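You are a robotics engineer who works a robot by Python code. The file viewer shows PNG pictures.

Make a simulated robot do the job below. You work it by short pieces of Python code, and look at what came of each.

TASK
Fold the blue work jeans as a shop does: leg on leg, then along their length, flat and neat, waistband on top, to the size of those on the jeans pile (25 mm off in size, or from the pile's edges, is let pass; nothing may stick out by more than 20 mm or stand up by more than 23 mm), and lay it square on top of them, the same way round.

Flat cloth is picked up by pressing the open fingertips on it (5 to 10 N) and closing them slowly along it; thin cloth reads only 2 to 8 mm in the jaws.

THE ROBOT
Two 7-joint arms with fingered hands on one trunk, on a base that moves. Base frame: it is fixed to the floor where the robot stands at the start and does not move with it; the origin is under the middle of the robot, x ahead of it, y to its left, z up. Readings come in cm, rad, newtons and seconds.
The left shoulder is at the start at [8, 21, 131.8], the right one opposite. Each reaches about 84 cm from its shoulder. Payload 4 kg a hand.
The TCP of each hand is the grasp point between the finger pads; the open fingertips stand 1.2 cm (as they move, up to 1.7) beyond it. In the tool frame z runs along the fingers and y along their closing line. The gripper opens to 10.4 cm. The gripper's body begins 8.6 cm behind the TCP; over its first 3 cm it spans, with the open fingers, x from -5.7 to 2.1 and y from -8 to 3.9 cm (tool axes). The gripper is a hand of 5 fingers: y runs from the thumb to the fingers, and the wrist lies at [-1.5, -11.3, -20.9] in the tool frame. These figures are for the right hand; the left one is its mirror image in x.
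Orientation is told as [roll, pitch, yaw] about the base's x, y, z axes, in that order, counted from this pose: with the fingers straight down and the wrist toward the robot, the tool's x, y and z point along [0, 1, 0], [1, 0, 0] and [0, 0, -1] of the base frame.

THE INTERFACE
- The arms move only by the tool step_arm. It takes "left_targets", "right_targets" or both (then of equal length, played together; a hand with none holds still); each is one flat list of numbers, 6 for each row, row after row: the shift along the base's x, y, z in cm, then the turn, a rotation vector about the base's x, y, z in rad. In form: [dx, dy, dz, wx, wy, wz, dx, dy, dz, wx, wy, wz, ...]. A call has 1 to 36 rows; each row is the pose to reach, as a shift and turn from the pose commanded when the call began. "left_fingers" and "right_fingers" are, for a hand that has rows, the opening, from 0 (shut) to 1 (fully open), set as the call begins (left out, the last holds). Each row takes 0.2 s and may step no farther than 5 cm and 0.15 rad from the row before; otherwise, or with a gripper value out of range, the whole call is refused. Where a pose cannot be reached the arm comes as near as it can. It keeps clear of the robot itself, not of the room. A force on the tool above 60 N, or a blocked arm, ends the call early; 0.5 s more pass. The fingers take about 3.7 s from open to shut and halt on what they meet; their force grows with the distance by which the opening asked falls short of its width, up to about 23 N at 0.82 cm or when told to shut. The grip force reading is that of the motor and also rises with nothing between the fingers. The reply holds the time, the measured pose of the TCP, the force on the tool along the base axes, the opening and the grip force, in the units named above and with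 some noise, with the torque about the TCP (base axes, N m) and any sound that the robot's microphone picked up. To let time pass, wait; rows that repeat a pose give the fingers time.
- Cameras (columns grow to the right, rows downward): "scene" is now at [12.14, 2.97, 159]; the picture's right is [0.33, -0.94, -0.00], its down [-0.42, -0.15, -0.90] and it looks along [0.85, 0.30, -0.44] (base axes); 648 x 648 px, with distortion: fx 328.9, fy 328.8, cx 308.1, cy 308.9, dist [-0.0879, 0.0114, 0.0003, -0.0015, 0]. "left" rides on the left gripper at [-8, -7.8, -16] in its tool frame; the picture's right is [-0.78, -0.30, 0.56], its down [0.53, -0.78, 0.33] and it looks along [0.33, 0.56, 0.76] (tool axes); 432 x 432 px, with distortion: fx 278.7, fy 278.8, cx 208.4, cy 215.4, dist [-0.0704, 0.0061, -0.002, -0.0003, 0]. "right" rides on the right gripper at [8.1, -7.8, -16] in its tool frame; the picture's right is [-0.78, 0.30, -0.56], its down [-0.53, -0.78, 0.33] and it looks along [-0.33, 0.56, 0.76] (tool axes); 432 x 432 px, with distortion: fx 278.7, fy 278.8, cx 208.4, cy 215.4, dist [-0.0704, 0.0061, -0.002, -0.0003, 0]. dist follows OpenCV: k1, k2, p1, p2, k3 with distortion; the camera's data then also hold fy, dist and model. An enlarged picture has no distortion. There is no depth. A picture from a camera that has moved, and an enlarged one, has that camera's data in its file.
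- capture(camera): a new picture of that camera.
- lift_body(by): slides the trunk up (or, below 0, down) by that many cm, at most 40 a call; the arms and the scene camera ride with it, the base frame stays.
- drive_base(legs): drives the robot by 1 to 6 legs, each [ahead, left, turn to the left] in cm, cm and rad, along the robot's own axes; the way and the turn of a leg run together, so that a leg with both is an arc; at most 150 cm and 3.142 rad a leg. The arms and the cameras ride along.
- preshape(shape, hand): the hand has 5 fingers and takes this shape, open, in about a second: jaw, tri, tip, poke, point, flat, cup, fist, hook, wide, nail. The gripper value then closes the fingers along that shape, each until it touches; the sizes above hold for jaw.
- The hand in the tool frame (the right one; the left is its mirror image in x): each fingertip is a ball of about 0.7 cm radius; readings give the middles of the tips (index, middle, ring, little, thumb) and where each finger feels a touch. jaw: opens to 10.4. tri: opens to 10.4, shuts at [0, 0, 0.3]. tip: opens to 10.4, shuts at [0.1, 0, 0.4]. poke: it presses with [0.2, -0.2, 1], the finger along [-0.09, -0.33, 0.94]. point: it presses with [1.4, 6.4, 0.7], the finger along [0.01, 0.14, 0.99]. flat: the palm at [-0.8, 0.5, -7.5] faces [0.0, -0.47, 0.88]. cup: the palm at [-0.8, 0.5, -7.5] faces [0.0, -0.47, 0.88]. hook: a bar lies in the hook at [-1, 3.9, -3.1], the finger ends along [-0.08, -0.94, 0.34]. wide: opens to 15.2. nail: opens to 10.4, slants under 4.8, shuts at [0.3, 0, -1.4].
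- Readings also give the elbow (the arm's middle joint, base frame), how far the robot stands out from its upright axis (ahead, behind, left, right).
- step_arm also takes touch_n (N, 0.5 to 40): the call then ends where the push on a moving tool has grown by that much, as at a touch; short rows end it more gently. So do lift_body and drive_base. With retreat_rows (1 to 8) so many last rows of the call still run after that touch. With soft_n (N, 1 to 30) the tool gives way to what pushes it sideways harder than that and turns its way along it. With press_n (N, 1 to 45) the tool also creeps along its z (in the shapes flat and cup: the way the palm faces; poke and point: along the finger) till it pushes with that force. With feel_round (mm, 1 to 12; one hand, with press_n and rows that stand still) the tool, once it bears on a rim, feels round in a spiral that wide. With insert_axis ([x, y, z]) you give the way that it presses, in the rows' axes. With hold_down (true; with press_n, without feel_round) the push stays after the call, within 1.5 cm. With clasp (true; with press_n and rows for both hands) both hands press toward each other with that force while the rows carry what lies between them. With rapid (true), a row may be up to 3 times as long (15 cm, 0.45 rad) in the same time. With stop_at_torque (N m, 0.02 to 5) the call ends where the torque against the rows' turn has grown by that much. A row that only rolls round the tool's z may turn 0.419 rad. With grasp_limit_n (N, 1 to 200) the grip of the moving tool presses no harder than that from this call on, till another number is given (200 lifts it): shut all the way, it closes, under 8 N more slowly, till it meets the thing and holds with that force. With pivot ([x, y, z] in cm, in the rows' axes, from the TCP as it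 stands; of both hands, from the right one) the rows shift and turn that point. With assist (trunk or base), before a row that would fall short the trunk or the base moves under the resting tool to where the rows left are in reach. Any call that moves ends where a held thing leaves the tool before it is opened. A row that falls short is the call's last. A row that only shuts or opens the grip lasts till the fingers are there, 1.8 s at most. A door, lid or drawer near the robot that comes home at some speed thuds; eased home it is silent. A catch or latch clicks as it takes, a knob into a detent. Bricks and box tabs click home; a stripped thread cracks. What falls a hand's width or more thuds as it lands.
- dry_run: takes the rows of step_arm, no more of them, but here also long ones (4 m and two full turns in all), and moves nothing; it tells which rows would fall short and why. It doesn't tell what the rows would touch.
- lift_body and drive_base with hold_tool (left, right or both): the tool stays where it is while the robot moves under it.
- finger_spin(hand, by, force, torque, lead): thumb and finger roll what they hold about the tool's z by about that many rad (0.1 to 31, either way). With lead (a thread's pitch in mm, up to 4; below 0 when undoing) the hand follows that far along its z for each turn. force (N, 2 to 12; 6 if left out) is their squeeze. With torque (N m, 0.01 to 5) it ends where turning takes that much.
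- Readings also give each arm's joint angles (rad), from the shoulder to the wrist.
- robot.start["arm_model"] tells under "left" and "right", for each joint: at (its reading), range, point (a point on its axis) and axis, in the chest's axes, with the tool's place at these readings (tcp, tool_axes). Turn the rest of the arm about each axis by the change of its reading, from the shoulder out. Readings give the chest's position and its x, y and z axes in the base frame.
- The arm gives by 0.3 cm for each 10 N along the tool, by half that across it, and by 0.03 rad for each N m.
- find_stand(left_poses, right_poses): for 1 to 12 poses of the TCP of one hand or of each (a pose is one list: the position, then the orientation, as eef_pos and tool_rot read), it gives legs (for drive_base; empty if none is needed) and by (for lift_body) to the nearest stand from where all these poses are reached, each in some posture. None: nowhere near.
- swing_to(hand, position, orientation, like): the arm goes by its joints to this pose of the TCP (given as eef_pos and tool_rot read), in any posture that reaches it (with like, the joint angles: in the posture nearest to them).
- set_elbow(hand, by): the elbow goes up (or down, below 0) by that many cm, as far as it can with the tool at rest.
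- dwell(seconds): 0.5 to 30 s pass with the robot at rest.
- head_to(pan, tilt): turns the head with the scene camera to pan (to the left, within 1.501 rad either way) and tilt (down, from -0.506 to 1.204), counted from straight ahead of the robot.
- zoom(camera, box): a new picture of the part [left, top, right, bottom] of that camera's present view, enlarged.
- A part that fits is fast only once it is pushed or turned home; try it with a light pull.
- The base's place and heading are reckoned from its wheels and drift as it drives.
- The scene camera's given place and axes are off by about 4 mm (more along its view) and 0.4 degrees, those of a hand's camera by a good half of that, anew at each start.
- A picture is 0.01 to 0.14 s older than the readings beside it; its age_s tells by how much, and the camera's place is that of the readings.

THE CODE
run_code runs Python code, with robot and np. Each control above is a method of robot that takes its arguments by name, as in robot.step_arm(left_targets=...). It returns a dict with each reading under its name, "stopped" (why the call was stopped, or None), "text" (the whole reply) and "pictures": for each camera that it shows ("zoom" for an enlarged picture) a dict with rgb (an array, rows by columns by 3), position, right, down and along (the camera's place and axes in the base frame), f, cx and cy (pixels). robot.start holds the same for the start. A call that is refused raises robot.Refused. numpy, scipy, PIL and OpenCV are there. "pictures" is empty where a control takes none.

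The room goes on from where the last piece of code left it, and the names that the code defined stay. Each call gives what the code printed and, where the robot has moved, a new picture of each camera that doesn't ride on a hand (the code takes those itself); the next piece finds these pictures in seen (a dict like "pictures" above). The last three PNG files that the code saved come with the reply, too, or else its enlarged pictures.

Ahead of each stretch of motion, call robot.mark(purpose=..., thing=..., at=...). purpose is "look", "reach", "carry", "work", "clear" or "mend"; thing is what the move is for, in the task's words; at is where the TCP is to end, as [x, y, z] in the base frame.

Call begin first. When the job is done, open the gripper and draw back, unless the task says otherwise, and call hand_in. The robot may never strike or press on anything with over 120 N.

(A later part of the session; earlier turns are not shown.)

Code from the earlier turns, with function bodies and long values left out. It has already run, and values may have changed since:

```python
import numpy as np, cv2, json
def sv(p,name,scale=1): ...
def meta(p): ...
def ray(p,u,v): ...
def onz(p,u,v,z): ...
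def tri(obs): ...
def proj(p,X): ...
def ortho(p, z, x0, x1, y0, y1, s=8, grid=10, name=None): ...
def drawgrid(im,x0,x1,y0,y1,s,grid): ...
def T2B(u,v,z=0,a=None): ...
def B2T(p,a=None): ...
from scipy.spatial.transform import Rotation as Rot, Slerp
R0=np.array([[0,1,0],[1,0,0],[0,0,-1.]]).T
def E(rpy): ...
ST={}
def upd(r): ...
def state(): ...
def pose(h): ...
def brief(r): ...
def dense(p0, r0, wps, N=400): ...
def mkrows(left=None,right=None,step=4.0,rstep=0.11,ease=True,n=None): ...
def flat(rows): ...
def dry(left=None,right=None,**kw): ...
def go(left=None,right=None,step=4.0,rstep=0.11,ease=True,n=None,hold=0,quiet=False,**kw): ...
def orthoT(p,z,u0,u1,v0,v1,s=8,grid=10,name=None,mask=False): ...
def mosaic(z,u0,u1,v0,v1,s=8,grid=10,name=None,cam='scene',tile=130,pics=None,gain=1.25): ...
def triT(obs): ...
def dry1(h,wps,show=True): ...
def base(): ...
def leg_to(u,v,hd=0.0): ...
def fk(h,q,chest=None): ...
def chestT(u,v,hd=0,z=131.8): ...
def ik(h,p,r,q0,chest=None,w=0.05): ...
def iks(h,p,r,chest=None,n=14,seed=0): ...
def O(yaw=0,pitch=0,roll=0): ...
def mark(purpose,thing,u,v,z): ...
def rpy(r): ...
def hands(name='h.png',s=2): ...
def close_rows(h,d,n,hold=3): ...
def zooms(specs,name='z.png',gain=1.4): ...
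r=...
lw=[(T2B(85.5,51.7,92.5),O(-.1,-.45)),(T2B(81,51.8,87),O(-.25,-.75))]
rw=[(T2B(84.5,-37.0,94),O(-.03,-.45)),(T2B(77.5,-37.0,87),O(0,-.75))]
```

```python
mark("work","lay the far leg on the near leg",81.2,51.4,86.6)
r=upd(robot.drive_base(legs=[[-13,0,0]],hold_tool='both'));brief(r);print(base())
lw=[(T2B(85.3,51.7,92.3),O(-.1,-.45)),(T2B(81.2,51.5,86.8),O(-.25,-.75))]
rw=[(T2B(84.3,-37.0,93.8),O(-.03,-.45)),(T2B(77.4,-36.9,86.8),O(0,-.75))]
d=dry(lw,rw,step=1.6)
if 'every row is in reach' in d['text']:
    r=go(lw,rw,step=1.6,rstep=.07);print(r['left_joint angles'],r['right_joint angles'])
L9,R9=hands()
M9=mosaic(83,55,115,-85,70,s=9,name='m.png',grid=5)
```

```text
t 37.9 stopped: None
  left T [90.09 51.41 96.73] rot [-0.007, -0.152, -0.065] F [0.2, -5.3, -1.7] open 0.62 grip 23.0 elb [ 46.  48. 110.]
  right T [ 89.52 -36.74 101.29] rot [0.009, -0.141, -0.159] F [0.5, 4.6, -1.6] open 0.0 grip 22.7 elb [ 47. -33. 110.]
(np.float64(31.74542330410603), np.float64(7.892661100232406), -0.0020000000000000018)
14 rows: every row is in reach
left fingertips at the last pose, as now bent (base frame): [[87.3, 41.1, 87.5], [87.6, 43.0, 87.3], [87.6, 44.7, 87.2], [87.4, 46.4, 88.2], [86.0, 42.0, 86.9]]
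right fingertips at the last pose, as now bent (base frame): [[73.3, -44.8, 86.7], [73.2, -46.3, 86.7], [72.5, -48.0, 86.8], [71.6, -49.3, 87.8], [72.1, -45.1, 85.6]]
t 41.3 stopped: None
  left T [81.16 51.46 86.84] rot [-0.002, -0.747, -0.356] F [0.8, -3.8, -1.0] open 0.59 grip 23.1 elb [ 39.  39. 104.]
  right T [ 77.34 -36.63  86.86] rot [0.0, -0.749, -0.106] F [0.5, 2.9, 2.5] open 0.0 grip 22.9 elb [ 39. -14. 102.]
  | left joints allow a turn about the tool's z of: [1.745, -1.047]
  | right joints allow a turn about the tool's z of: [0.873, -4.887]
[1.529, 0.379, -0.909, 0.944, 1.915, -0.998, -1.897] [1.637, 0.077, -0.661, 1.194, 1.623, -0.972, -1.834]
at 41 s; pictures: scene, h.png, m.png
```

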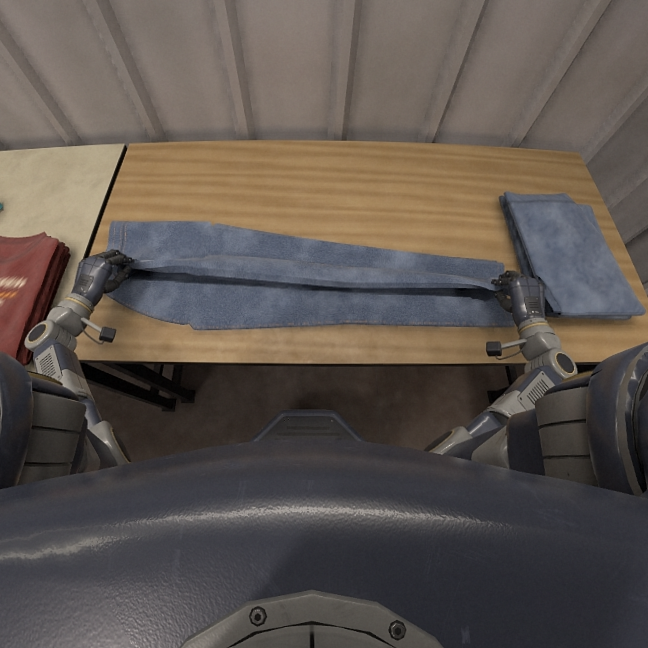

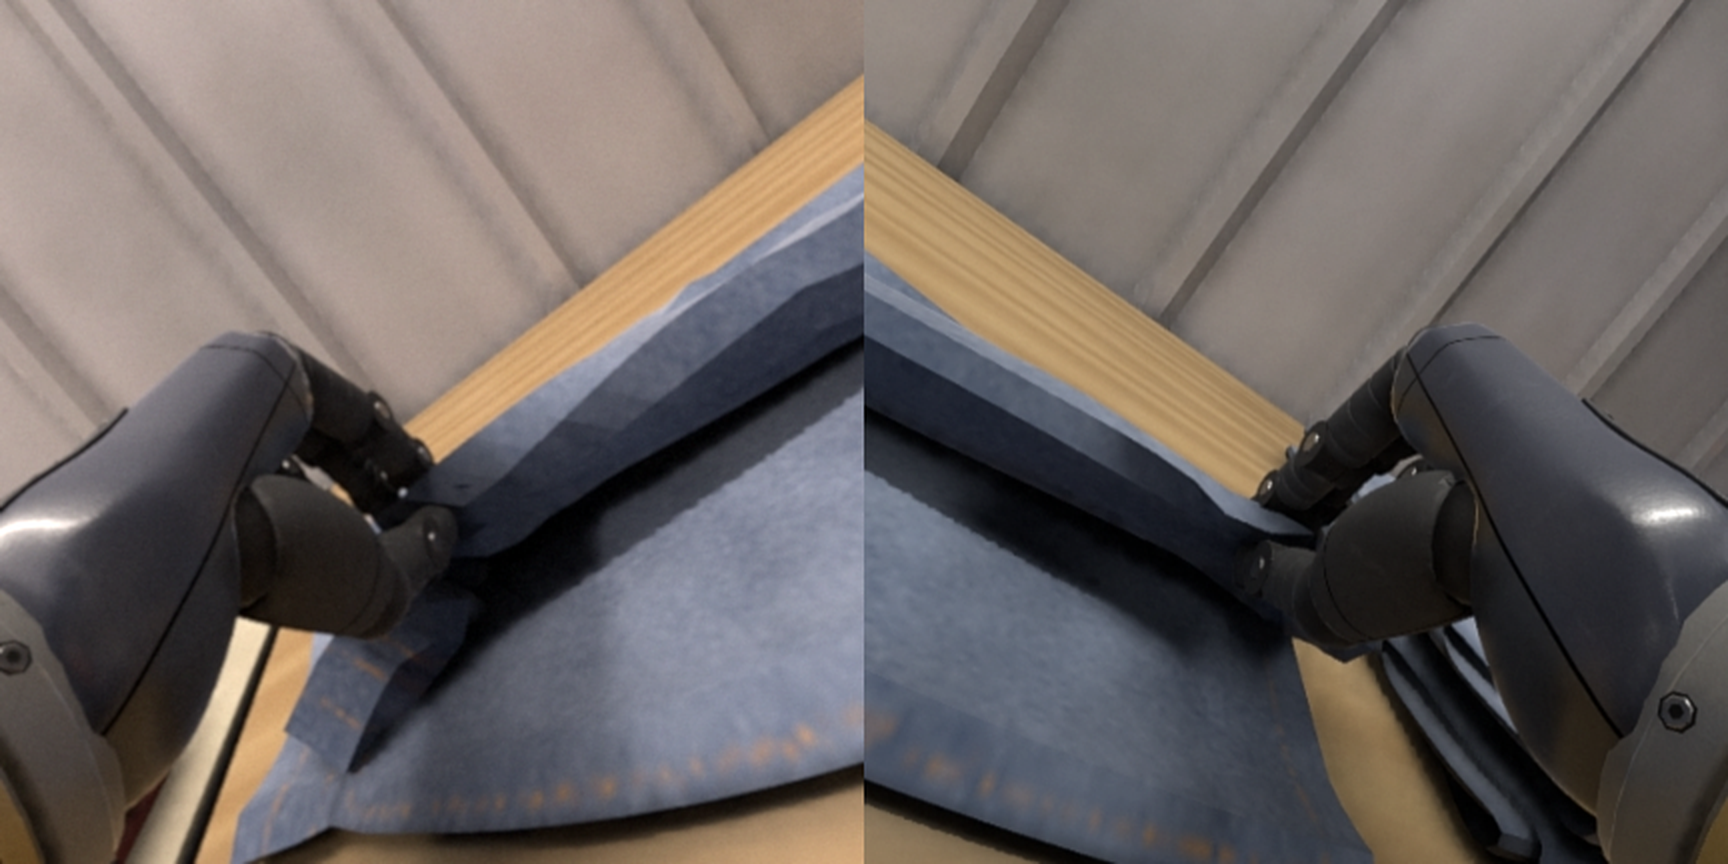

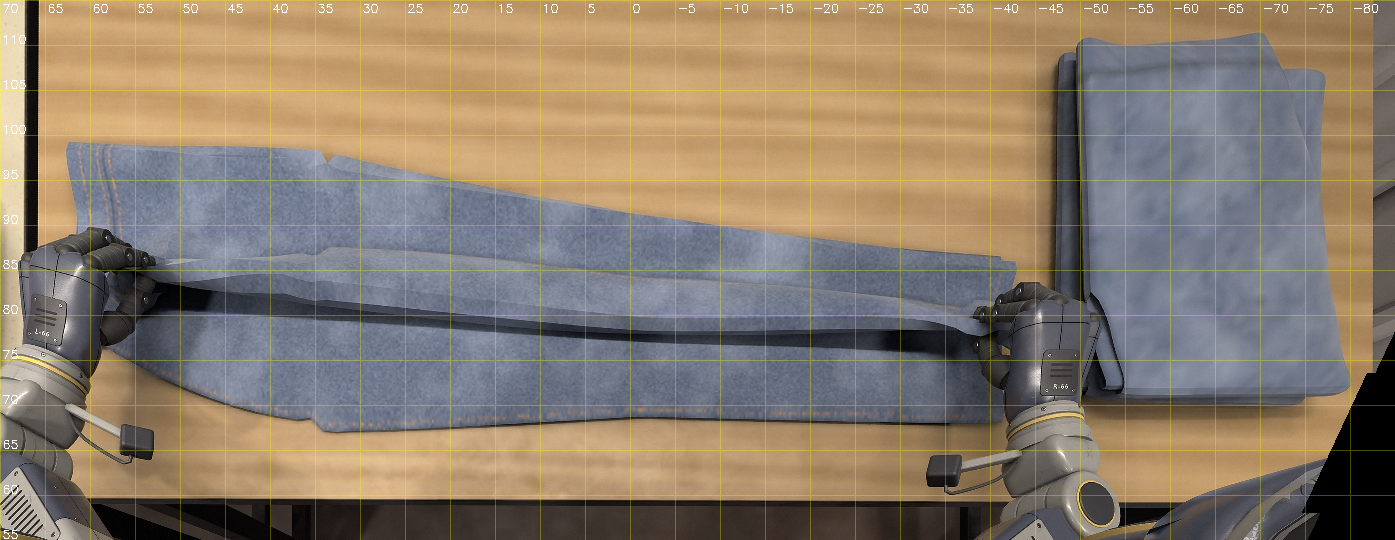

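```python
zooms([('scene',[70,200,210,340]),('scene',[420,220,560,360])],'z1.png')
zooms([('scene',[180,200,330,350]),('scene',[320,200,470,350])],'z2.png');
print(ST['left_fingertips'],ST['right_fingertips'])
```

```text
[[-0.61, 1.48, 0.46], [1.18, 0.9, 0.36], [2.8, 0.54, -0.02], [4.27, 0.55, -1.1], [-0.41, -0.01, -0.08]] [[0.49, 0.39, 0.47], [-0.98, 0.44, 0.54], [-2.76, -0.02, 0.0], [-4.17, 0.26, -1.2], [0.01, -1.17, 0.27]]
at 41 s; pictures: z1.png, z2.png
```

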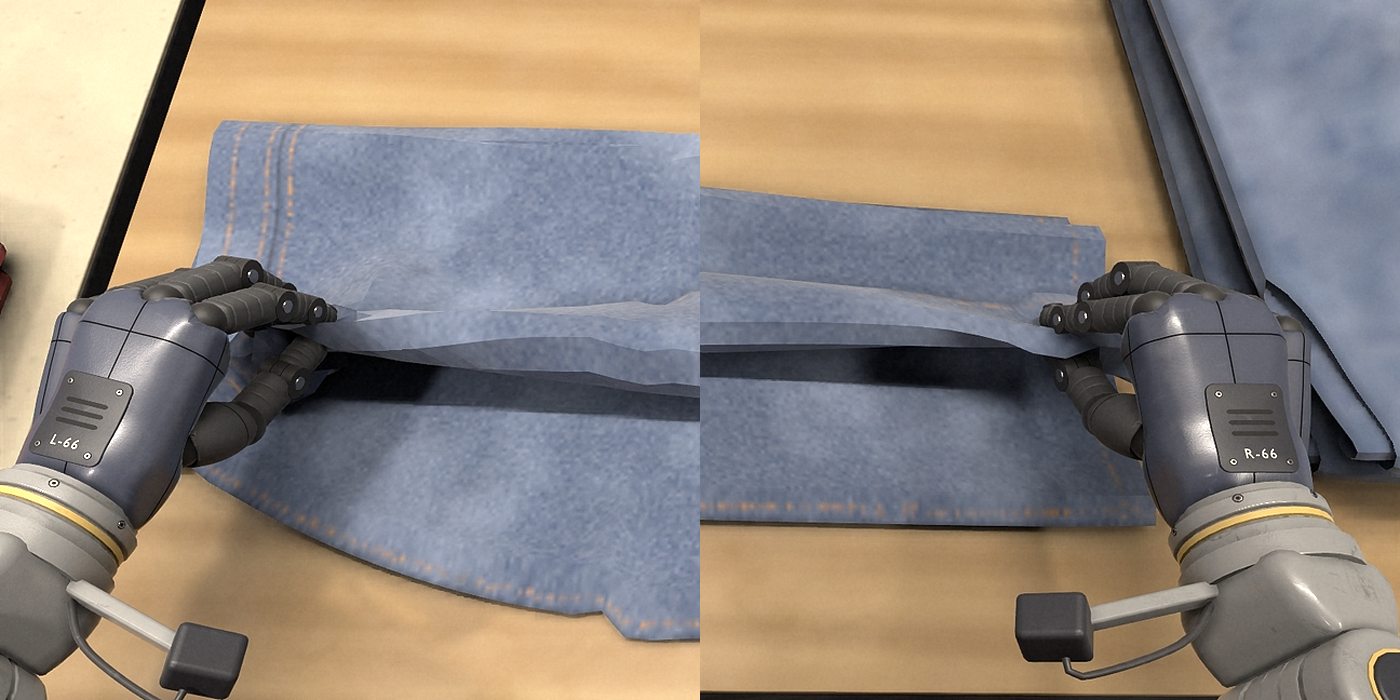

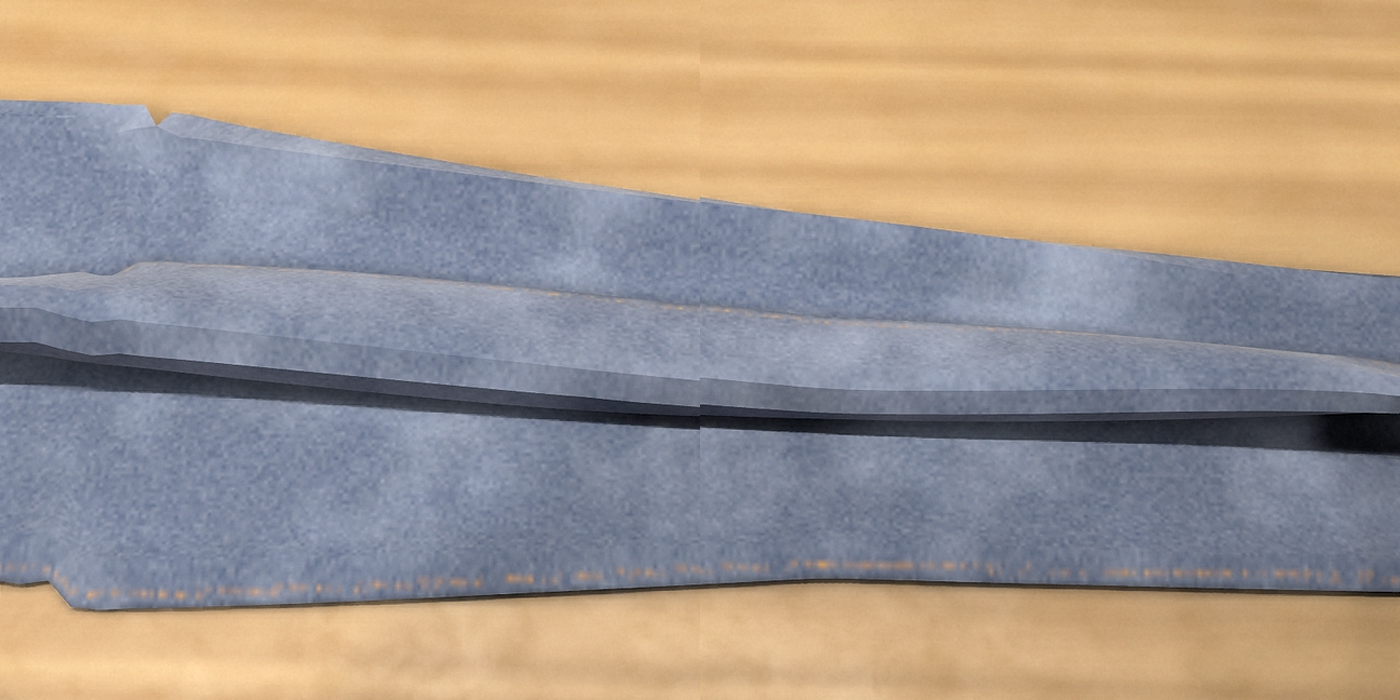

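```python
mark("clear","far leg of the jeans",80.6,51.0,86.8)
r=go([(T2B(81.0,51.2,86.6),O(-.25,-.75))],[(T2B(77.6,-35.9,86.6),O(0,-.75))],n=2)
r=go([(T2B(80.6,51.2,86.8),O(-.25,-.75))],[(T2B(77.2,-35.9,86.8),O(0,-.75))],n=9,left_fingers=.5,right_fingers=.5)
L9,R9=hands()
M9=mosaic(83,55,115,-85,70,s=9,name='m.png',grid=5)
```

```text
t 42.9 stopped: None
  left T [80.98 51.29 86.58] rot [0.002, -0.754, -0.358] F [2.3, -2.7, -0.4] open 0.59 grip 23.2 elb [ 39.  39. 104.]
  right T [ 77.59 -36.23  86.54] rot [-0.002, -0.747, -0.108] F [-0.7, 1.0, 2.5] open 0.0 grip 22.9 elb [ 39. -14. 102.]
  | left joints allow a turn about the tool's z of: [1.745, -1.047]
  | right joints allow a turn about the tool's z of: [0.873, -4.887]
t 46.4 stopped: None
  left T [80.55 51.11 86.86] rot [0.002, -0.754, -0.366] F [0.6, -0.1, -0.4] open 5.1 grip 0.0 elb [ 38.  38. 103.]
  right T [ 77.22 -35.91  86.84] rot [-0.002, -0.752, -0.115] F [-0.4, 0.4, 2.8] open 5.13 grip 0.1 elb [ 39. -13. 102.]
  | left joints allow a turn about the tool's z of: [1.745, -1.047]
  | right joints allow a turn about the tool's z of: [0.873, -4.887]
at 46 s; pictures: scene, h.png, m.png
```

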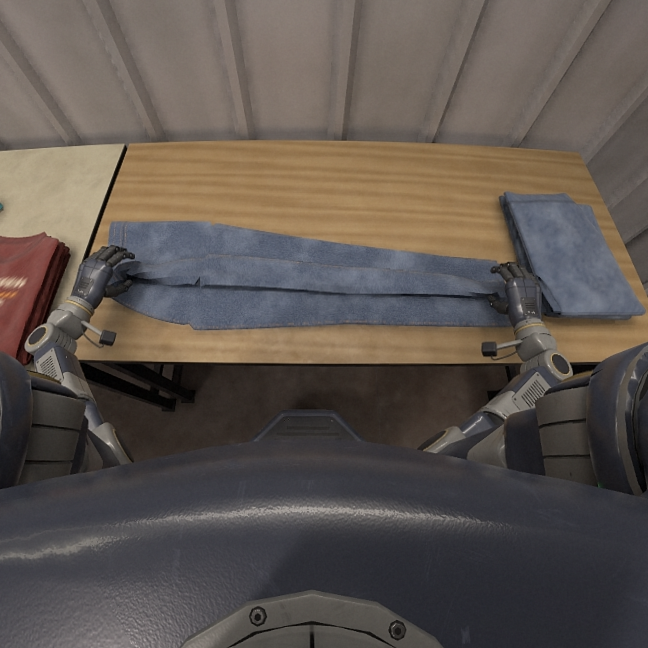

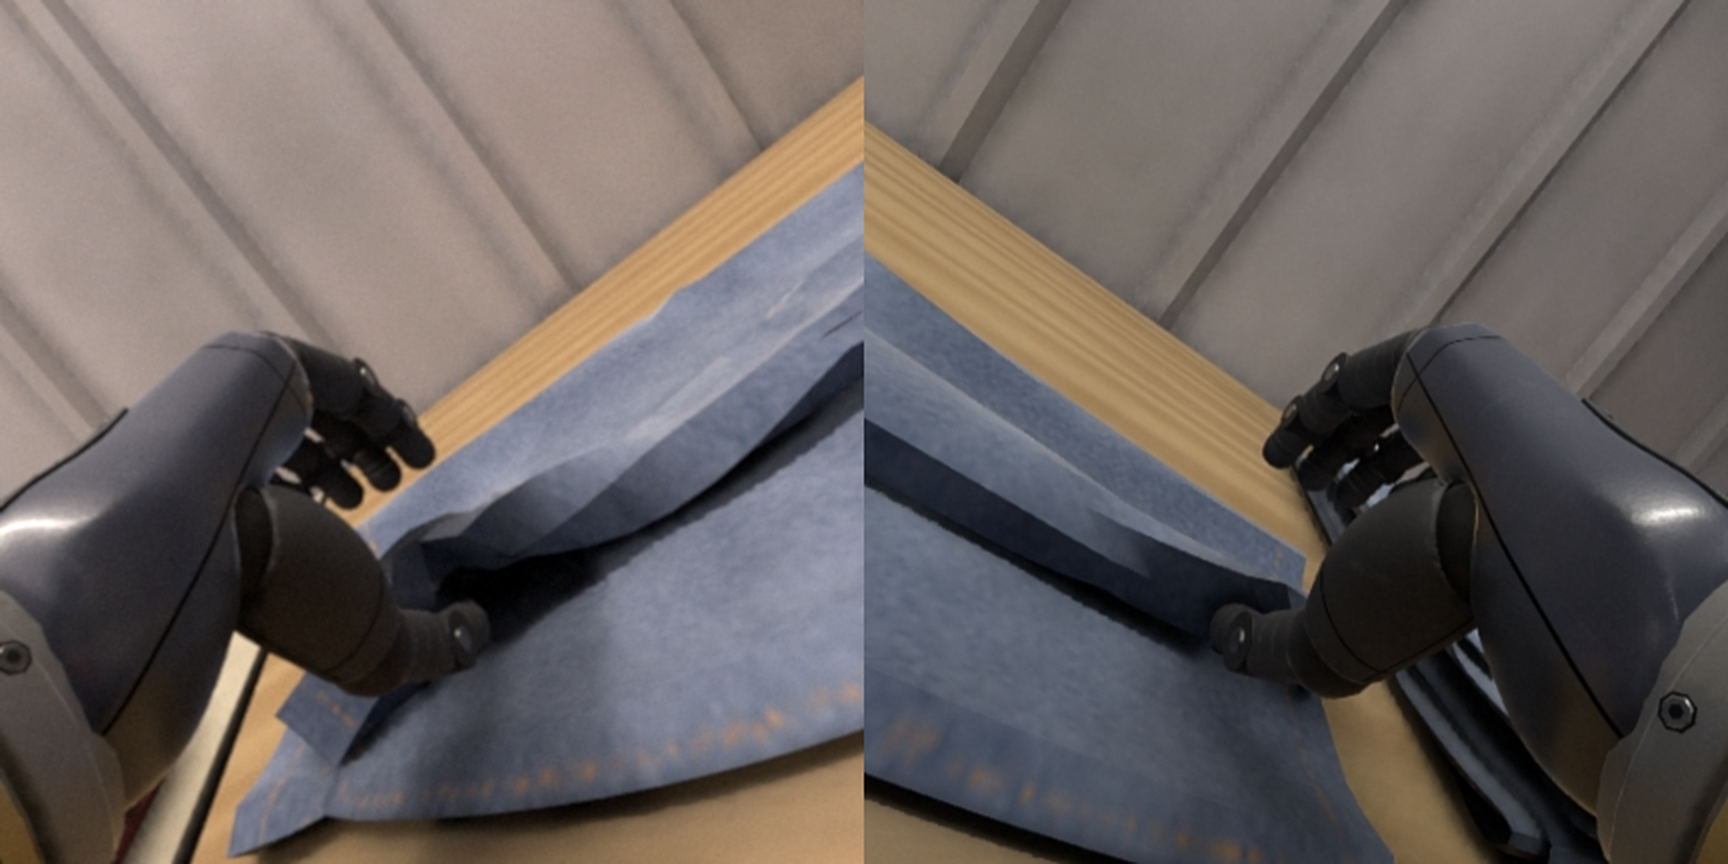

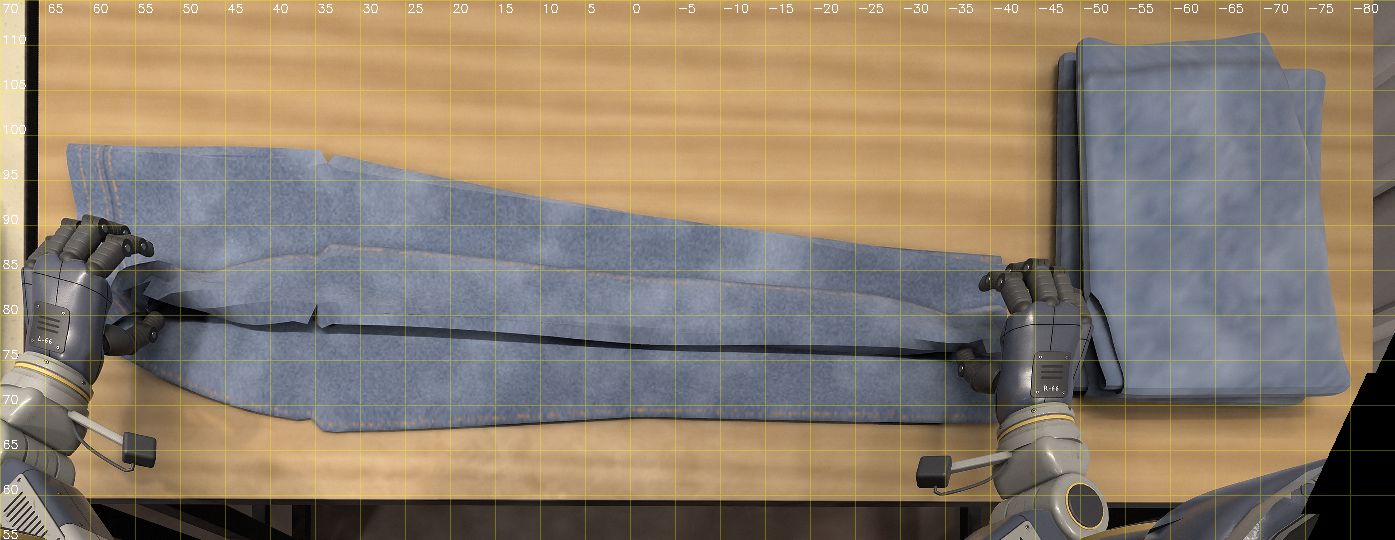

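```python
mark("clear","far leg of the jeans",78,26,98)
lw=[(T2B(77,51.5,89.5),O(-.25,-.72)),(T2B(75,47,96),O(-.55,-.4)),(T2B(78,26,98),O(-1.5))]
rw=[(T2B(73.7,-35.7,89.5),O(0,-.72)),(T2B(73,-31,96),O(.4,-.4)),(T2B(76,-8,98),O(1.5))]
d=dry(lw,rw)
if 'every row is in reach' in d['text']:
    r=go(lw,rw,left_fingers=1,right_fingers=1);print(r['left_joint angles'],r['right_joint angles'])
L10,R10=hands()
M10=mosaic(83,55,115,-85,70,s=9,name='m.png',grid=5)
```

```text
19 rows: every row is in reach
left fingertips at the last pose, as now bent (base frame): [[79.7, 14.0, 97.6], [81.4, 13.9, 97.6], [83.1, 13.9, 98.0], [84.6, 13.5, 99.2], [80.5, 20.7, 97.7]]
right fingertips at the last pose, as now bent (base frame): [[74.6, -12.9, 97.6], [76.3, -13.2, 97.6], [78.0, -13.5, 98.0], [79.5, -13.6, 99.2], [74.0, -19.6, 97.7]]
t 50.7 stopped: None
  left T [78.09 26.02 98.03] rot [-0.002, 0.007, -1.608] F [0.3, -0.1, -1.4] open 10.1 grip 0.1 elb [ 51.  44. 109.]
  right T [75.99 -7.93 97.98] rot [0.005, -0.007, 1.388] F [-2.0, 0.3, 0.2] open 10.29 grip 0.0 elb [ 50. -26. 107.]
  | left joints allow a turn about the tool's z of: [2.269, -2.618]
  | right joints allow a turn about the tool's z of: [2.443, -2.443]
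[0.85, 0.726, -0.993, 1.478, 1.232, -1.648, -1.175] [0.813, 0.607, -0.918, 1.583, 1.136, -1.7, -1.133]
at 51 s; pictures: scene, h.png, m.png
```

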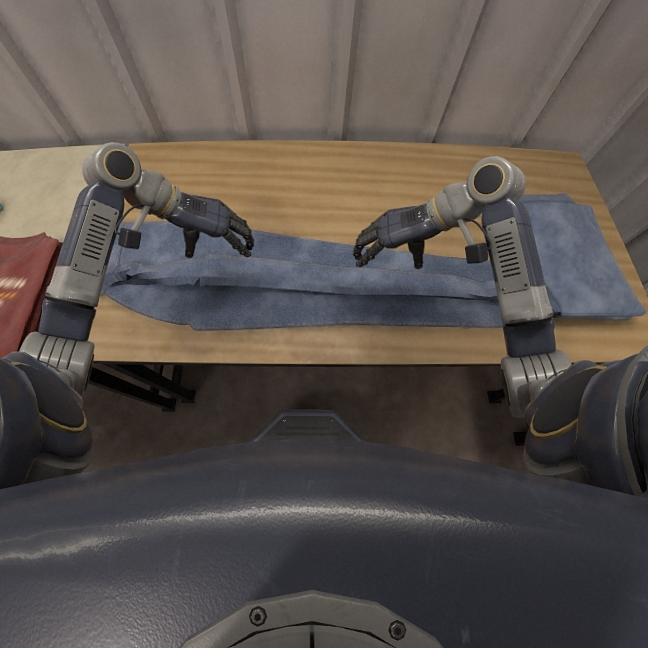

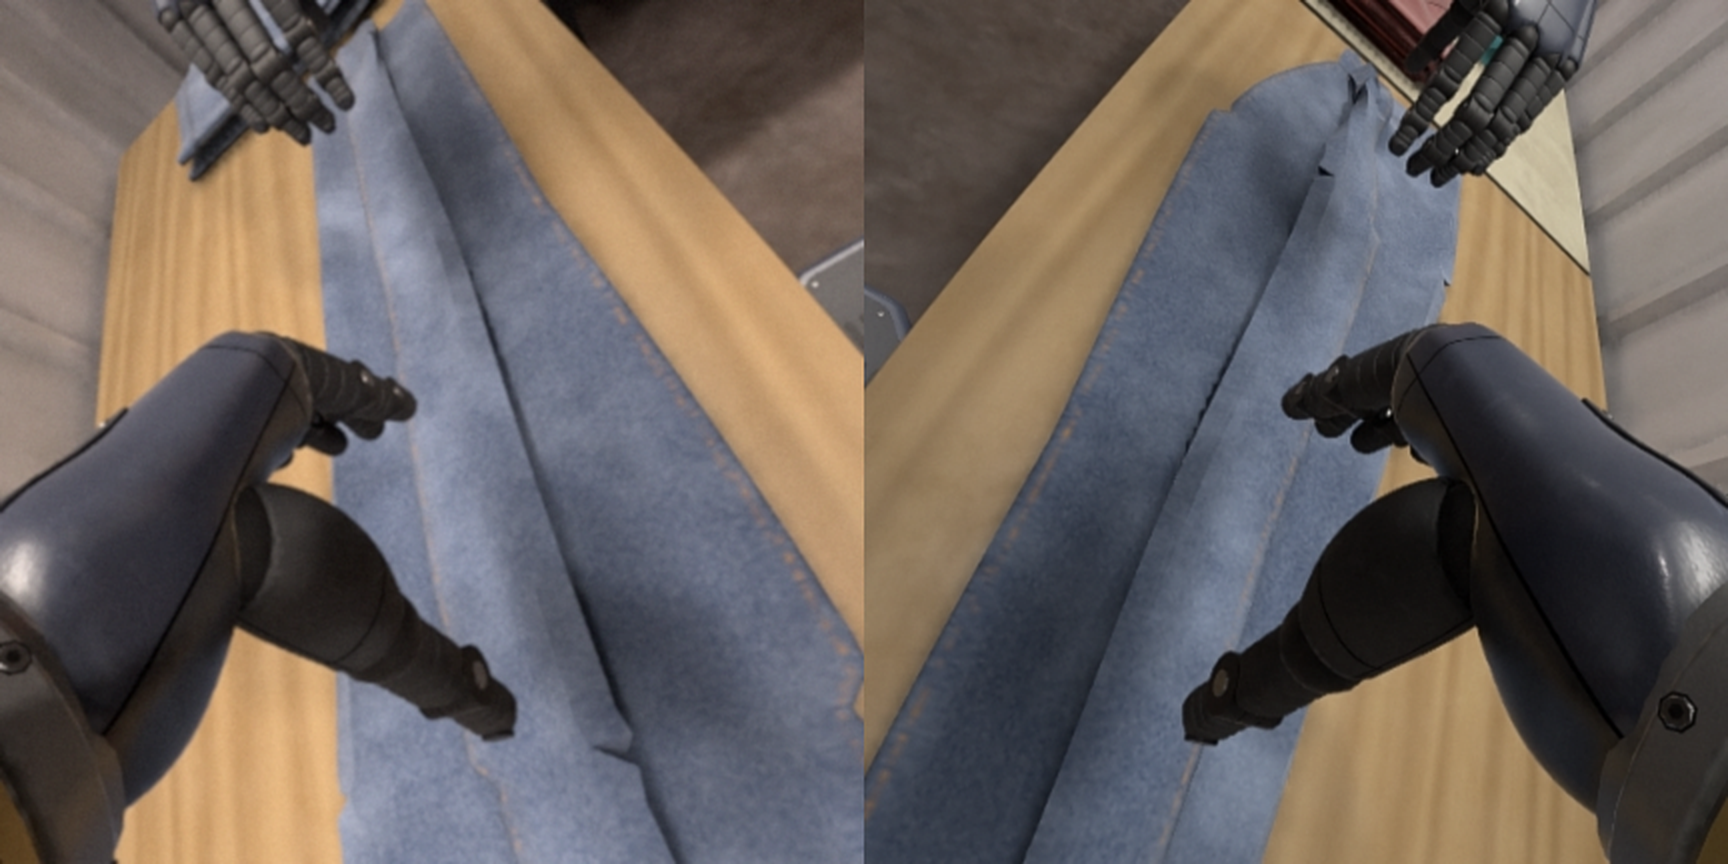

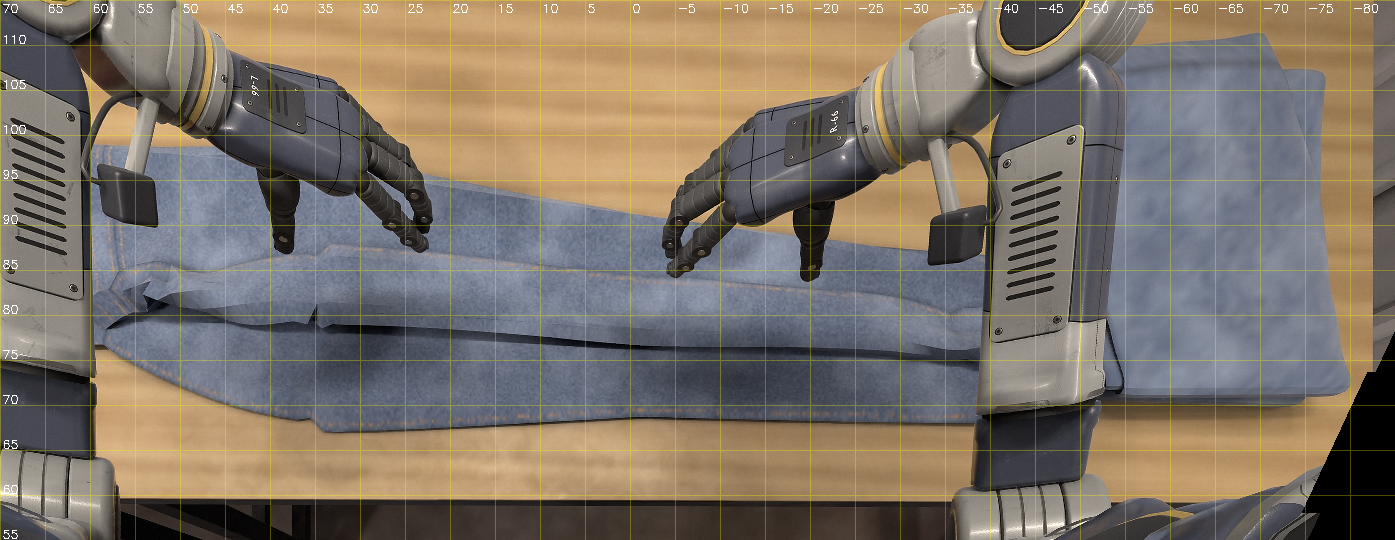

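```python
def tips(h,p=None,o=None):
    if p is None: p,o=pose(h)
    return np.array([B2T(p+o.as_matrix()@R0@np.array(t)) for t in ST[h+'_fingertips']])
def level(h,o,fingers=(0,)):
    # turn about the horizontal normal of the closing line so that thumb and lowest given finger are equally high
    for _ in range(3):
        t=(o.as_matrix()@R0@np.array(ST[h+'_fingertips']).T).T;f=min(fingers,key=lambda i:t[i,2]);d=t[f]-t[4]
        ax=np.cross([0,0,1.],[d[0],d[1],0]);ax/=np.linalg.norm(ax);o=Rot.from_rotvec(ax*np.arctan2(d[2],np.hypot(d[0],d[1])))*o
    return o
def tiltT(o,a,dirn=0.0):
    # lean so that the fingers point toward the table direction dirn (0 = +u)
    ax=T2B(np.sin(dirn),-np.cos(dirn));return Rot.from_rotvec(ax*a)*o
oL=level('left',tiltT(O(-1.63),.15));oR=level('right',tiltT(O(1.55),.15))
pL=T2B(89.3,25.5,85.0);pR=T2B(85.8,-9,85.0)
print(tips('left',pL,oL).round(2),tips('right',pR,oR).round(2))
lw=[(T2B(87,25.6,91),oL),(pL,oL)];rw=[(T2B(84,-8.8,91),oR),(pR,oR)]
d=dry(lw+[(pL-[0,0,2],oL)],rw+[(pR-[0,0,2],oR)])
print(triT([(R10,(1378-864)/2,240/2),(L10,485/2,772/2)]),triT([(R10,(1320-864)/2,175/2),(L10,634/2,750/2)]))
```

```text
[[88.4  19.81 84.69]
 [90.04 19.5  84.91]
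 [91.7  19.36 85.52]
 [92.8  19.69 87.5 ]
 [89.72 31.5  84.69]] [[ 85.42  -3.3   84.71]
 [ 87.02  -3.14  84.88]
 [ 88.66  -3.07  85.5 ]
 [ 89.84  -3.42  87.58]
 [ 85.75 -15.05  84.71]]
7 rows: every row is in reach
left fingertips at the last pose, as now bent (base frame): [[90.0, 10.0, 82.7], [91.6, 9.5, 82.9], [93.2, 9.2, 83.5], [94.4, 9.4, 85.5], [92.5, 21.4, 82.7]]
right fingertips at the last pose, as now bent (base frame): [[84.4, -12.7, 82.7], [86.1, -12.7, 82.8], [87.8, -12.8, 83.5], [88.9, -13.3, 85.6], [83.5, -24.4, 82.7]]
(array([87.03, 33.83, 82.65]), [0.24, 0.24]) (array([78.26, 34.7 , 83.68]), [0.22, 0.22])
at 51 s; pictures: scene
```

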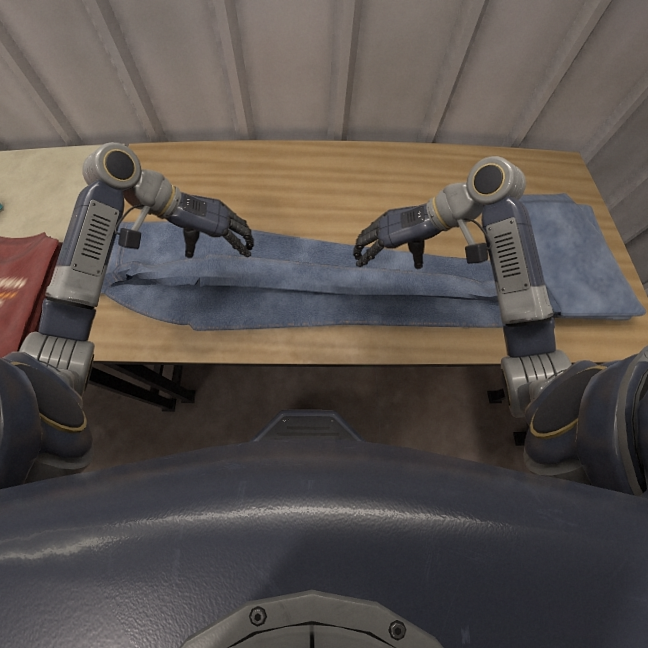

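```python
mark("mend","turned-back edge of the upper leg",89.3,25.5,83.6)
r=go(lw,rw,step=3.5)
r=go([(pL-[0,0,2.2],oL)],[(pR-[0,0,2.2],oR)],step=.25,ease=False,touch_n=5)
print(tips('left').round(2),tips('right').round(2))
L11,R11=hands()
```

```text
t 52.8 stopped: None
  left T [89.26 25.49 84.99] rot [0.147, -0.021, -1.737] F [1.5, -1.4, -0.1] open 10.1 grip 0.1 elb [ 59.  40. 111.]
  right T [85.78 -9.1  84.97] rot [-0.148, -0.012, 1.438] F [-0.6, 0.7, 1.4] open 10.29 grip 0.0 elb [ 54. -25. 108.]
  | left joints allow a turn about the tool's z of: [0.524, -4.014]
  | right joints allow a turn about the tool's z of: [4.363, -1.571]
t 55.0 stopped: stopped in row 9 (right hand): the force on the tool changed by as much as was asked; the commanded pose now lies on the row's line, as far along as the tool got
  left T [89.32 25.42 83.55] rot [0.145, -0.019, -1.744] F [-0.6, -2.2, 3.1] open 9.99 grip 0.1 elb [ 59.  39. 111.]
  right T [85.83 -9.03 83.49] rot [-0.15, -0.012, 1.438] F [0.1, -0.8, 3.8] open 9.64 grip 0.1 elb [ 54. -24. 108.]
  | left joints allow a turn about the tool's z of: [0.349, -3.84]
  | right joints allow a turn about the tool's z of: [4.363, -1.396]
  | stopped in row 9 (right hand): the force on the tool changed by as much as was asked; the commanded pose now lies on the row's line, as far along as the tool got
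[[88.35 19.52 83.35]
 [90.03 19.42 83.46]
 [91.69 19.27 84.06]
 [92.79 19.59 86.04]
 [89.7  31.48 83.28]] [[ 85.44  -3.27  83.25]
 [ 87.07  -3.18  83.36]
 [ 88.7   -3.11  83.99]
 [ 89.89  -3.46  86.07]
 [ 85.74 -15.09  83.25]]
at 55 s; pictures: scene, h.png
```

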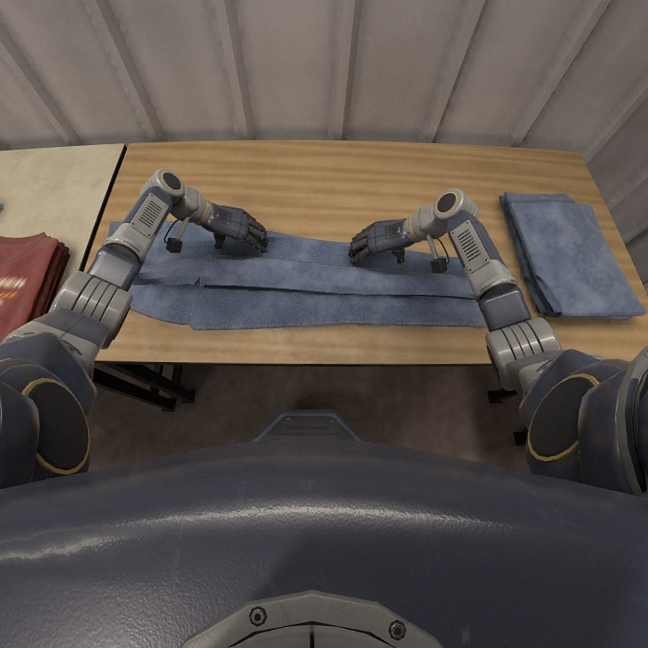

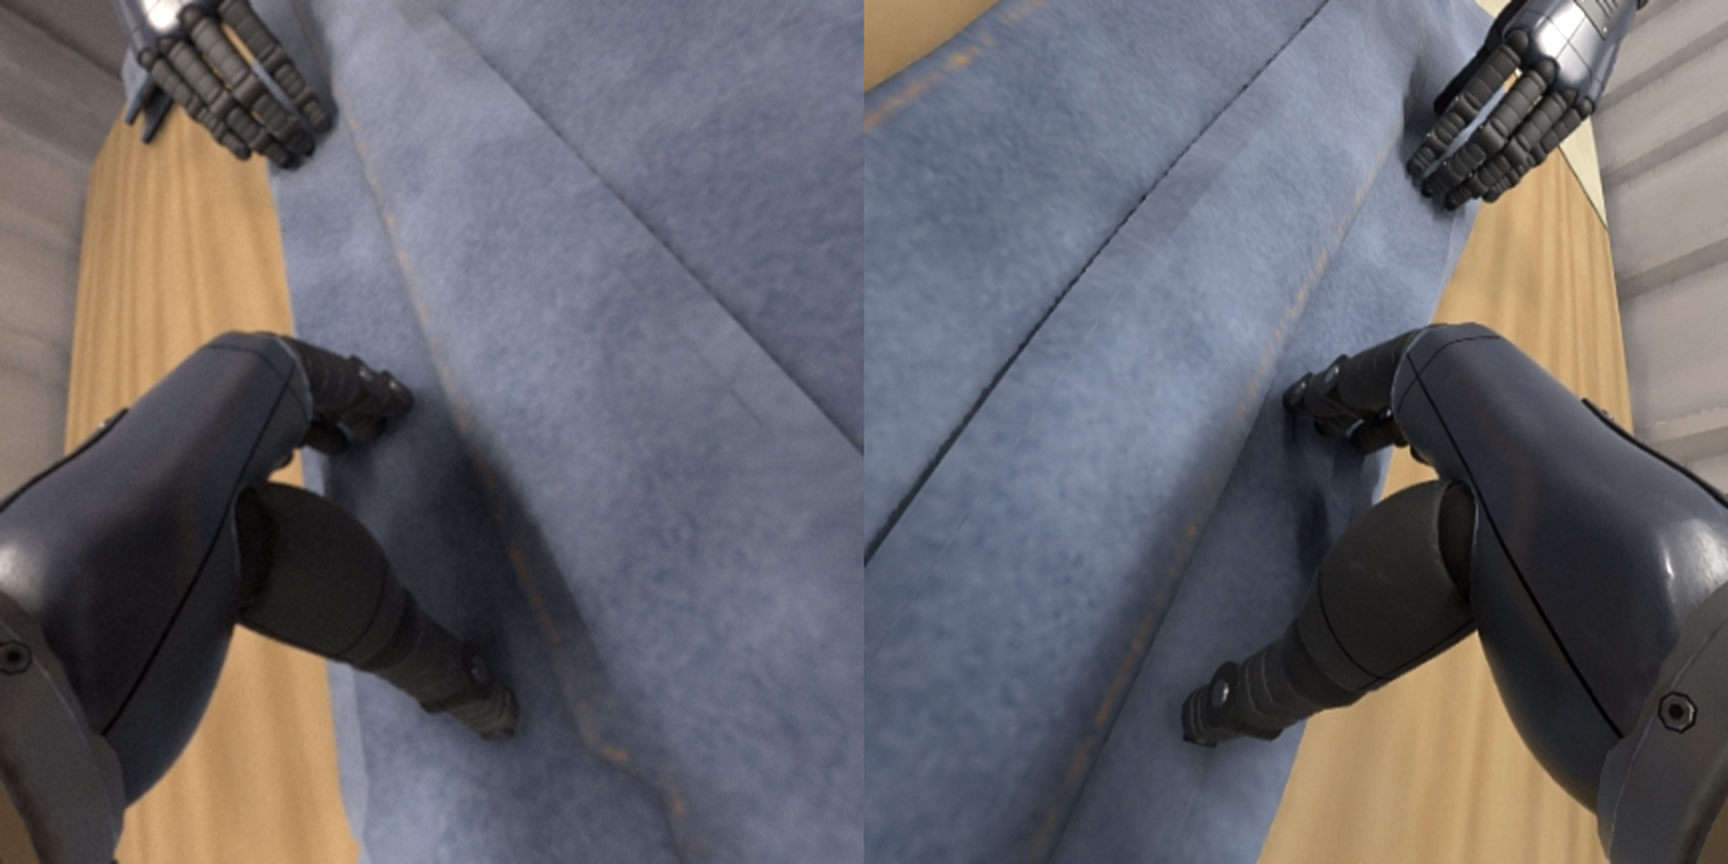

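```python
mark("mend","stroke the turned-back edge flat",68,25.5,83.8)
pL,_=pose('left');pR,_=pose('right')
r=go([(pL+T2B(-.3,0,.18),oL),(pL+T2B(-7,0.2,.18),oL)],[(pR+T2B(-.3,0,.24),oR),(pR+T2B(-7,-.2,.24),oR)],step=1.0)
print(tips('left').round(2)[[0,4]],tips('right').round(2)[[0,4]])
L11,R11=hands()
M11=mosaic(83,55,115,-85,70,s=9,name='m.png',grid=5)
```

```text
t 58.0 stopped: None
  left T [82.27 25.63 83.65] rot [0.154, -0.019, -1.737] F [2.4, -1.0, -0.1] open 9.67 grip 0.0 elb [ 51.  41. 107.]
  right T [78.83 -9.2  83.73] rot [-0.148, -0.012, 1.447] F [2.0, -2.4, 1.1] open 9.69 grip 0.1 elb [ 47. -23. 104.]
  | left joints allow a turn about the tool's z of: [1.745, -4.363]
  | right joints allow a turn about the tool's z of: [2.967, -2.269]
[[81.41 19.68 83.35]
 [82.61 31.69 83.38]] [[ 78.41  -3.34  83.45]
 [ 78.79 -15.16  83.42]]
at 62 s; pictures: scene, h.png, m.png
```

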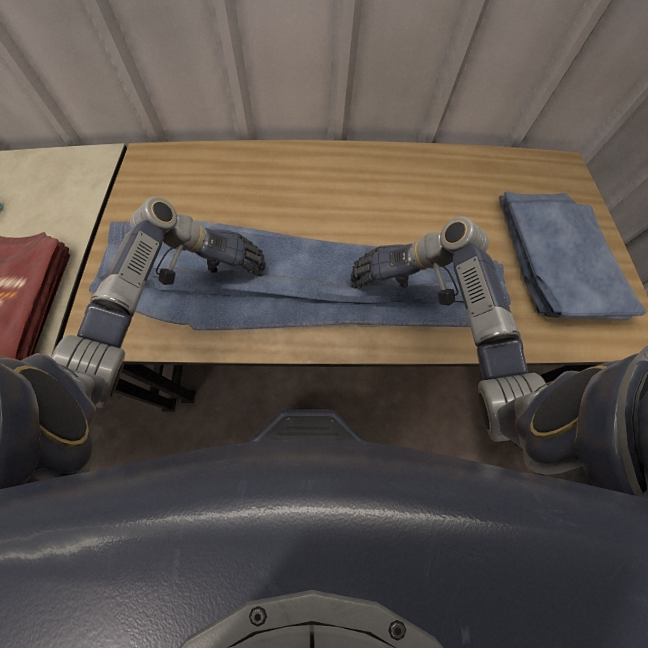

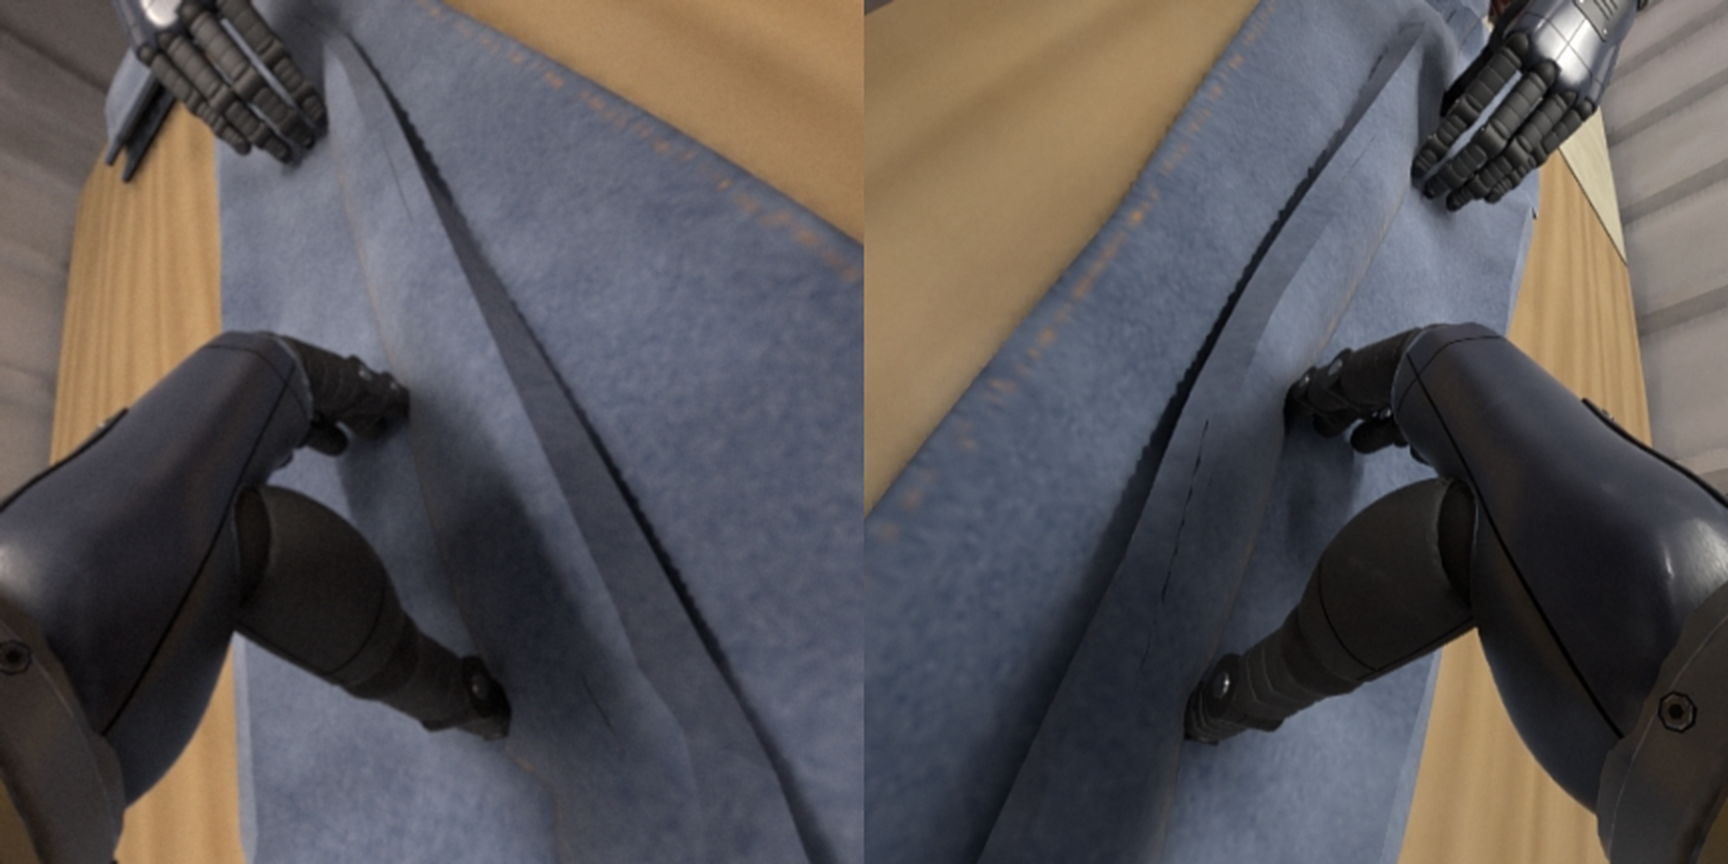

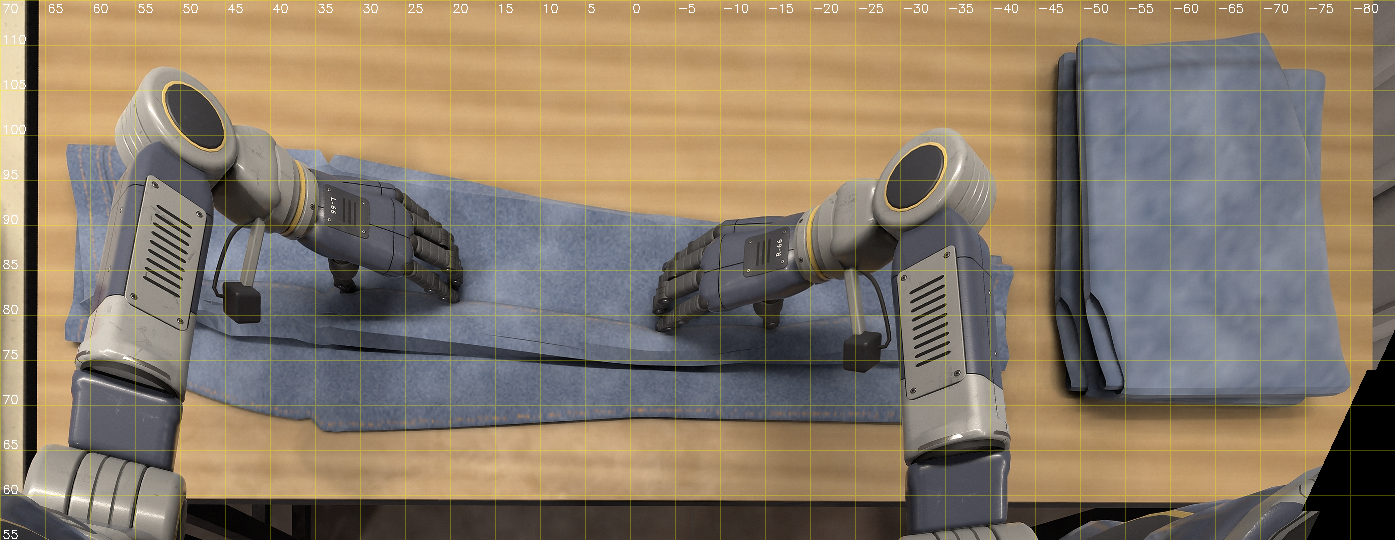

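```python
pL,_=pose('left');pR,_=pose('right')
r=go([(pL+T2B(-4,0.1,.15),oL),(pL+T2B(-9,0.2,.45),oL)],[(pR+T2B(-3,0,.1),oR),(pR+T2B(-6.5,-.2,.4),oR)],step=1.3)
print(tips('left').round(2)[[0,4]],tips('right').round(2)[[0,4]])
L11,R11=hands()
M11=mosaic(83,55,115,-85,70,s=9,name='m.png',grid=5)
```

```text
t 66.0 stopped: None
  left T [73.28 25.8  84.17] rot [0.145, -0.019, -1.744] F [2.8, -1.5, -0.9] open 9.83 grip 0.2 elb [ 42.  37. 103.]
  right T [72.27 -9.4  84.08] rot [-0.157, -0.012, 1.438] F [1.4, -0.2, 2.0] open 9.64 grip 0.0 elb [ 40. -18. 102.]
  | left joints allow a turn about the tool's z of: [2.967, -2.269]
  | right joints allow a turn about the tool's z of: [2.269, -3.142]
[[72.37 19.86 83.87]
 [73.78 31.74 84.03]] [[ 71.82  -3.59  83.77]
 [ 72.18 -15.36  83.77]]
at 69 s; pictures: scene, h.png, m.png
```

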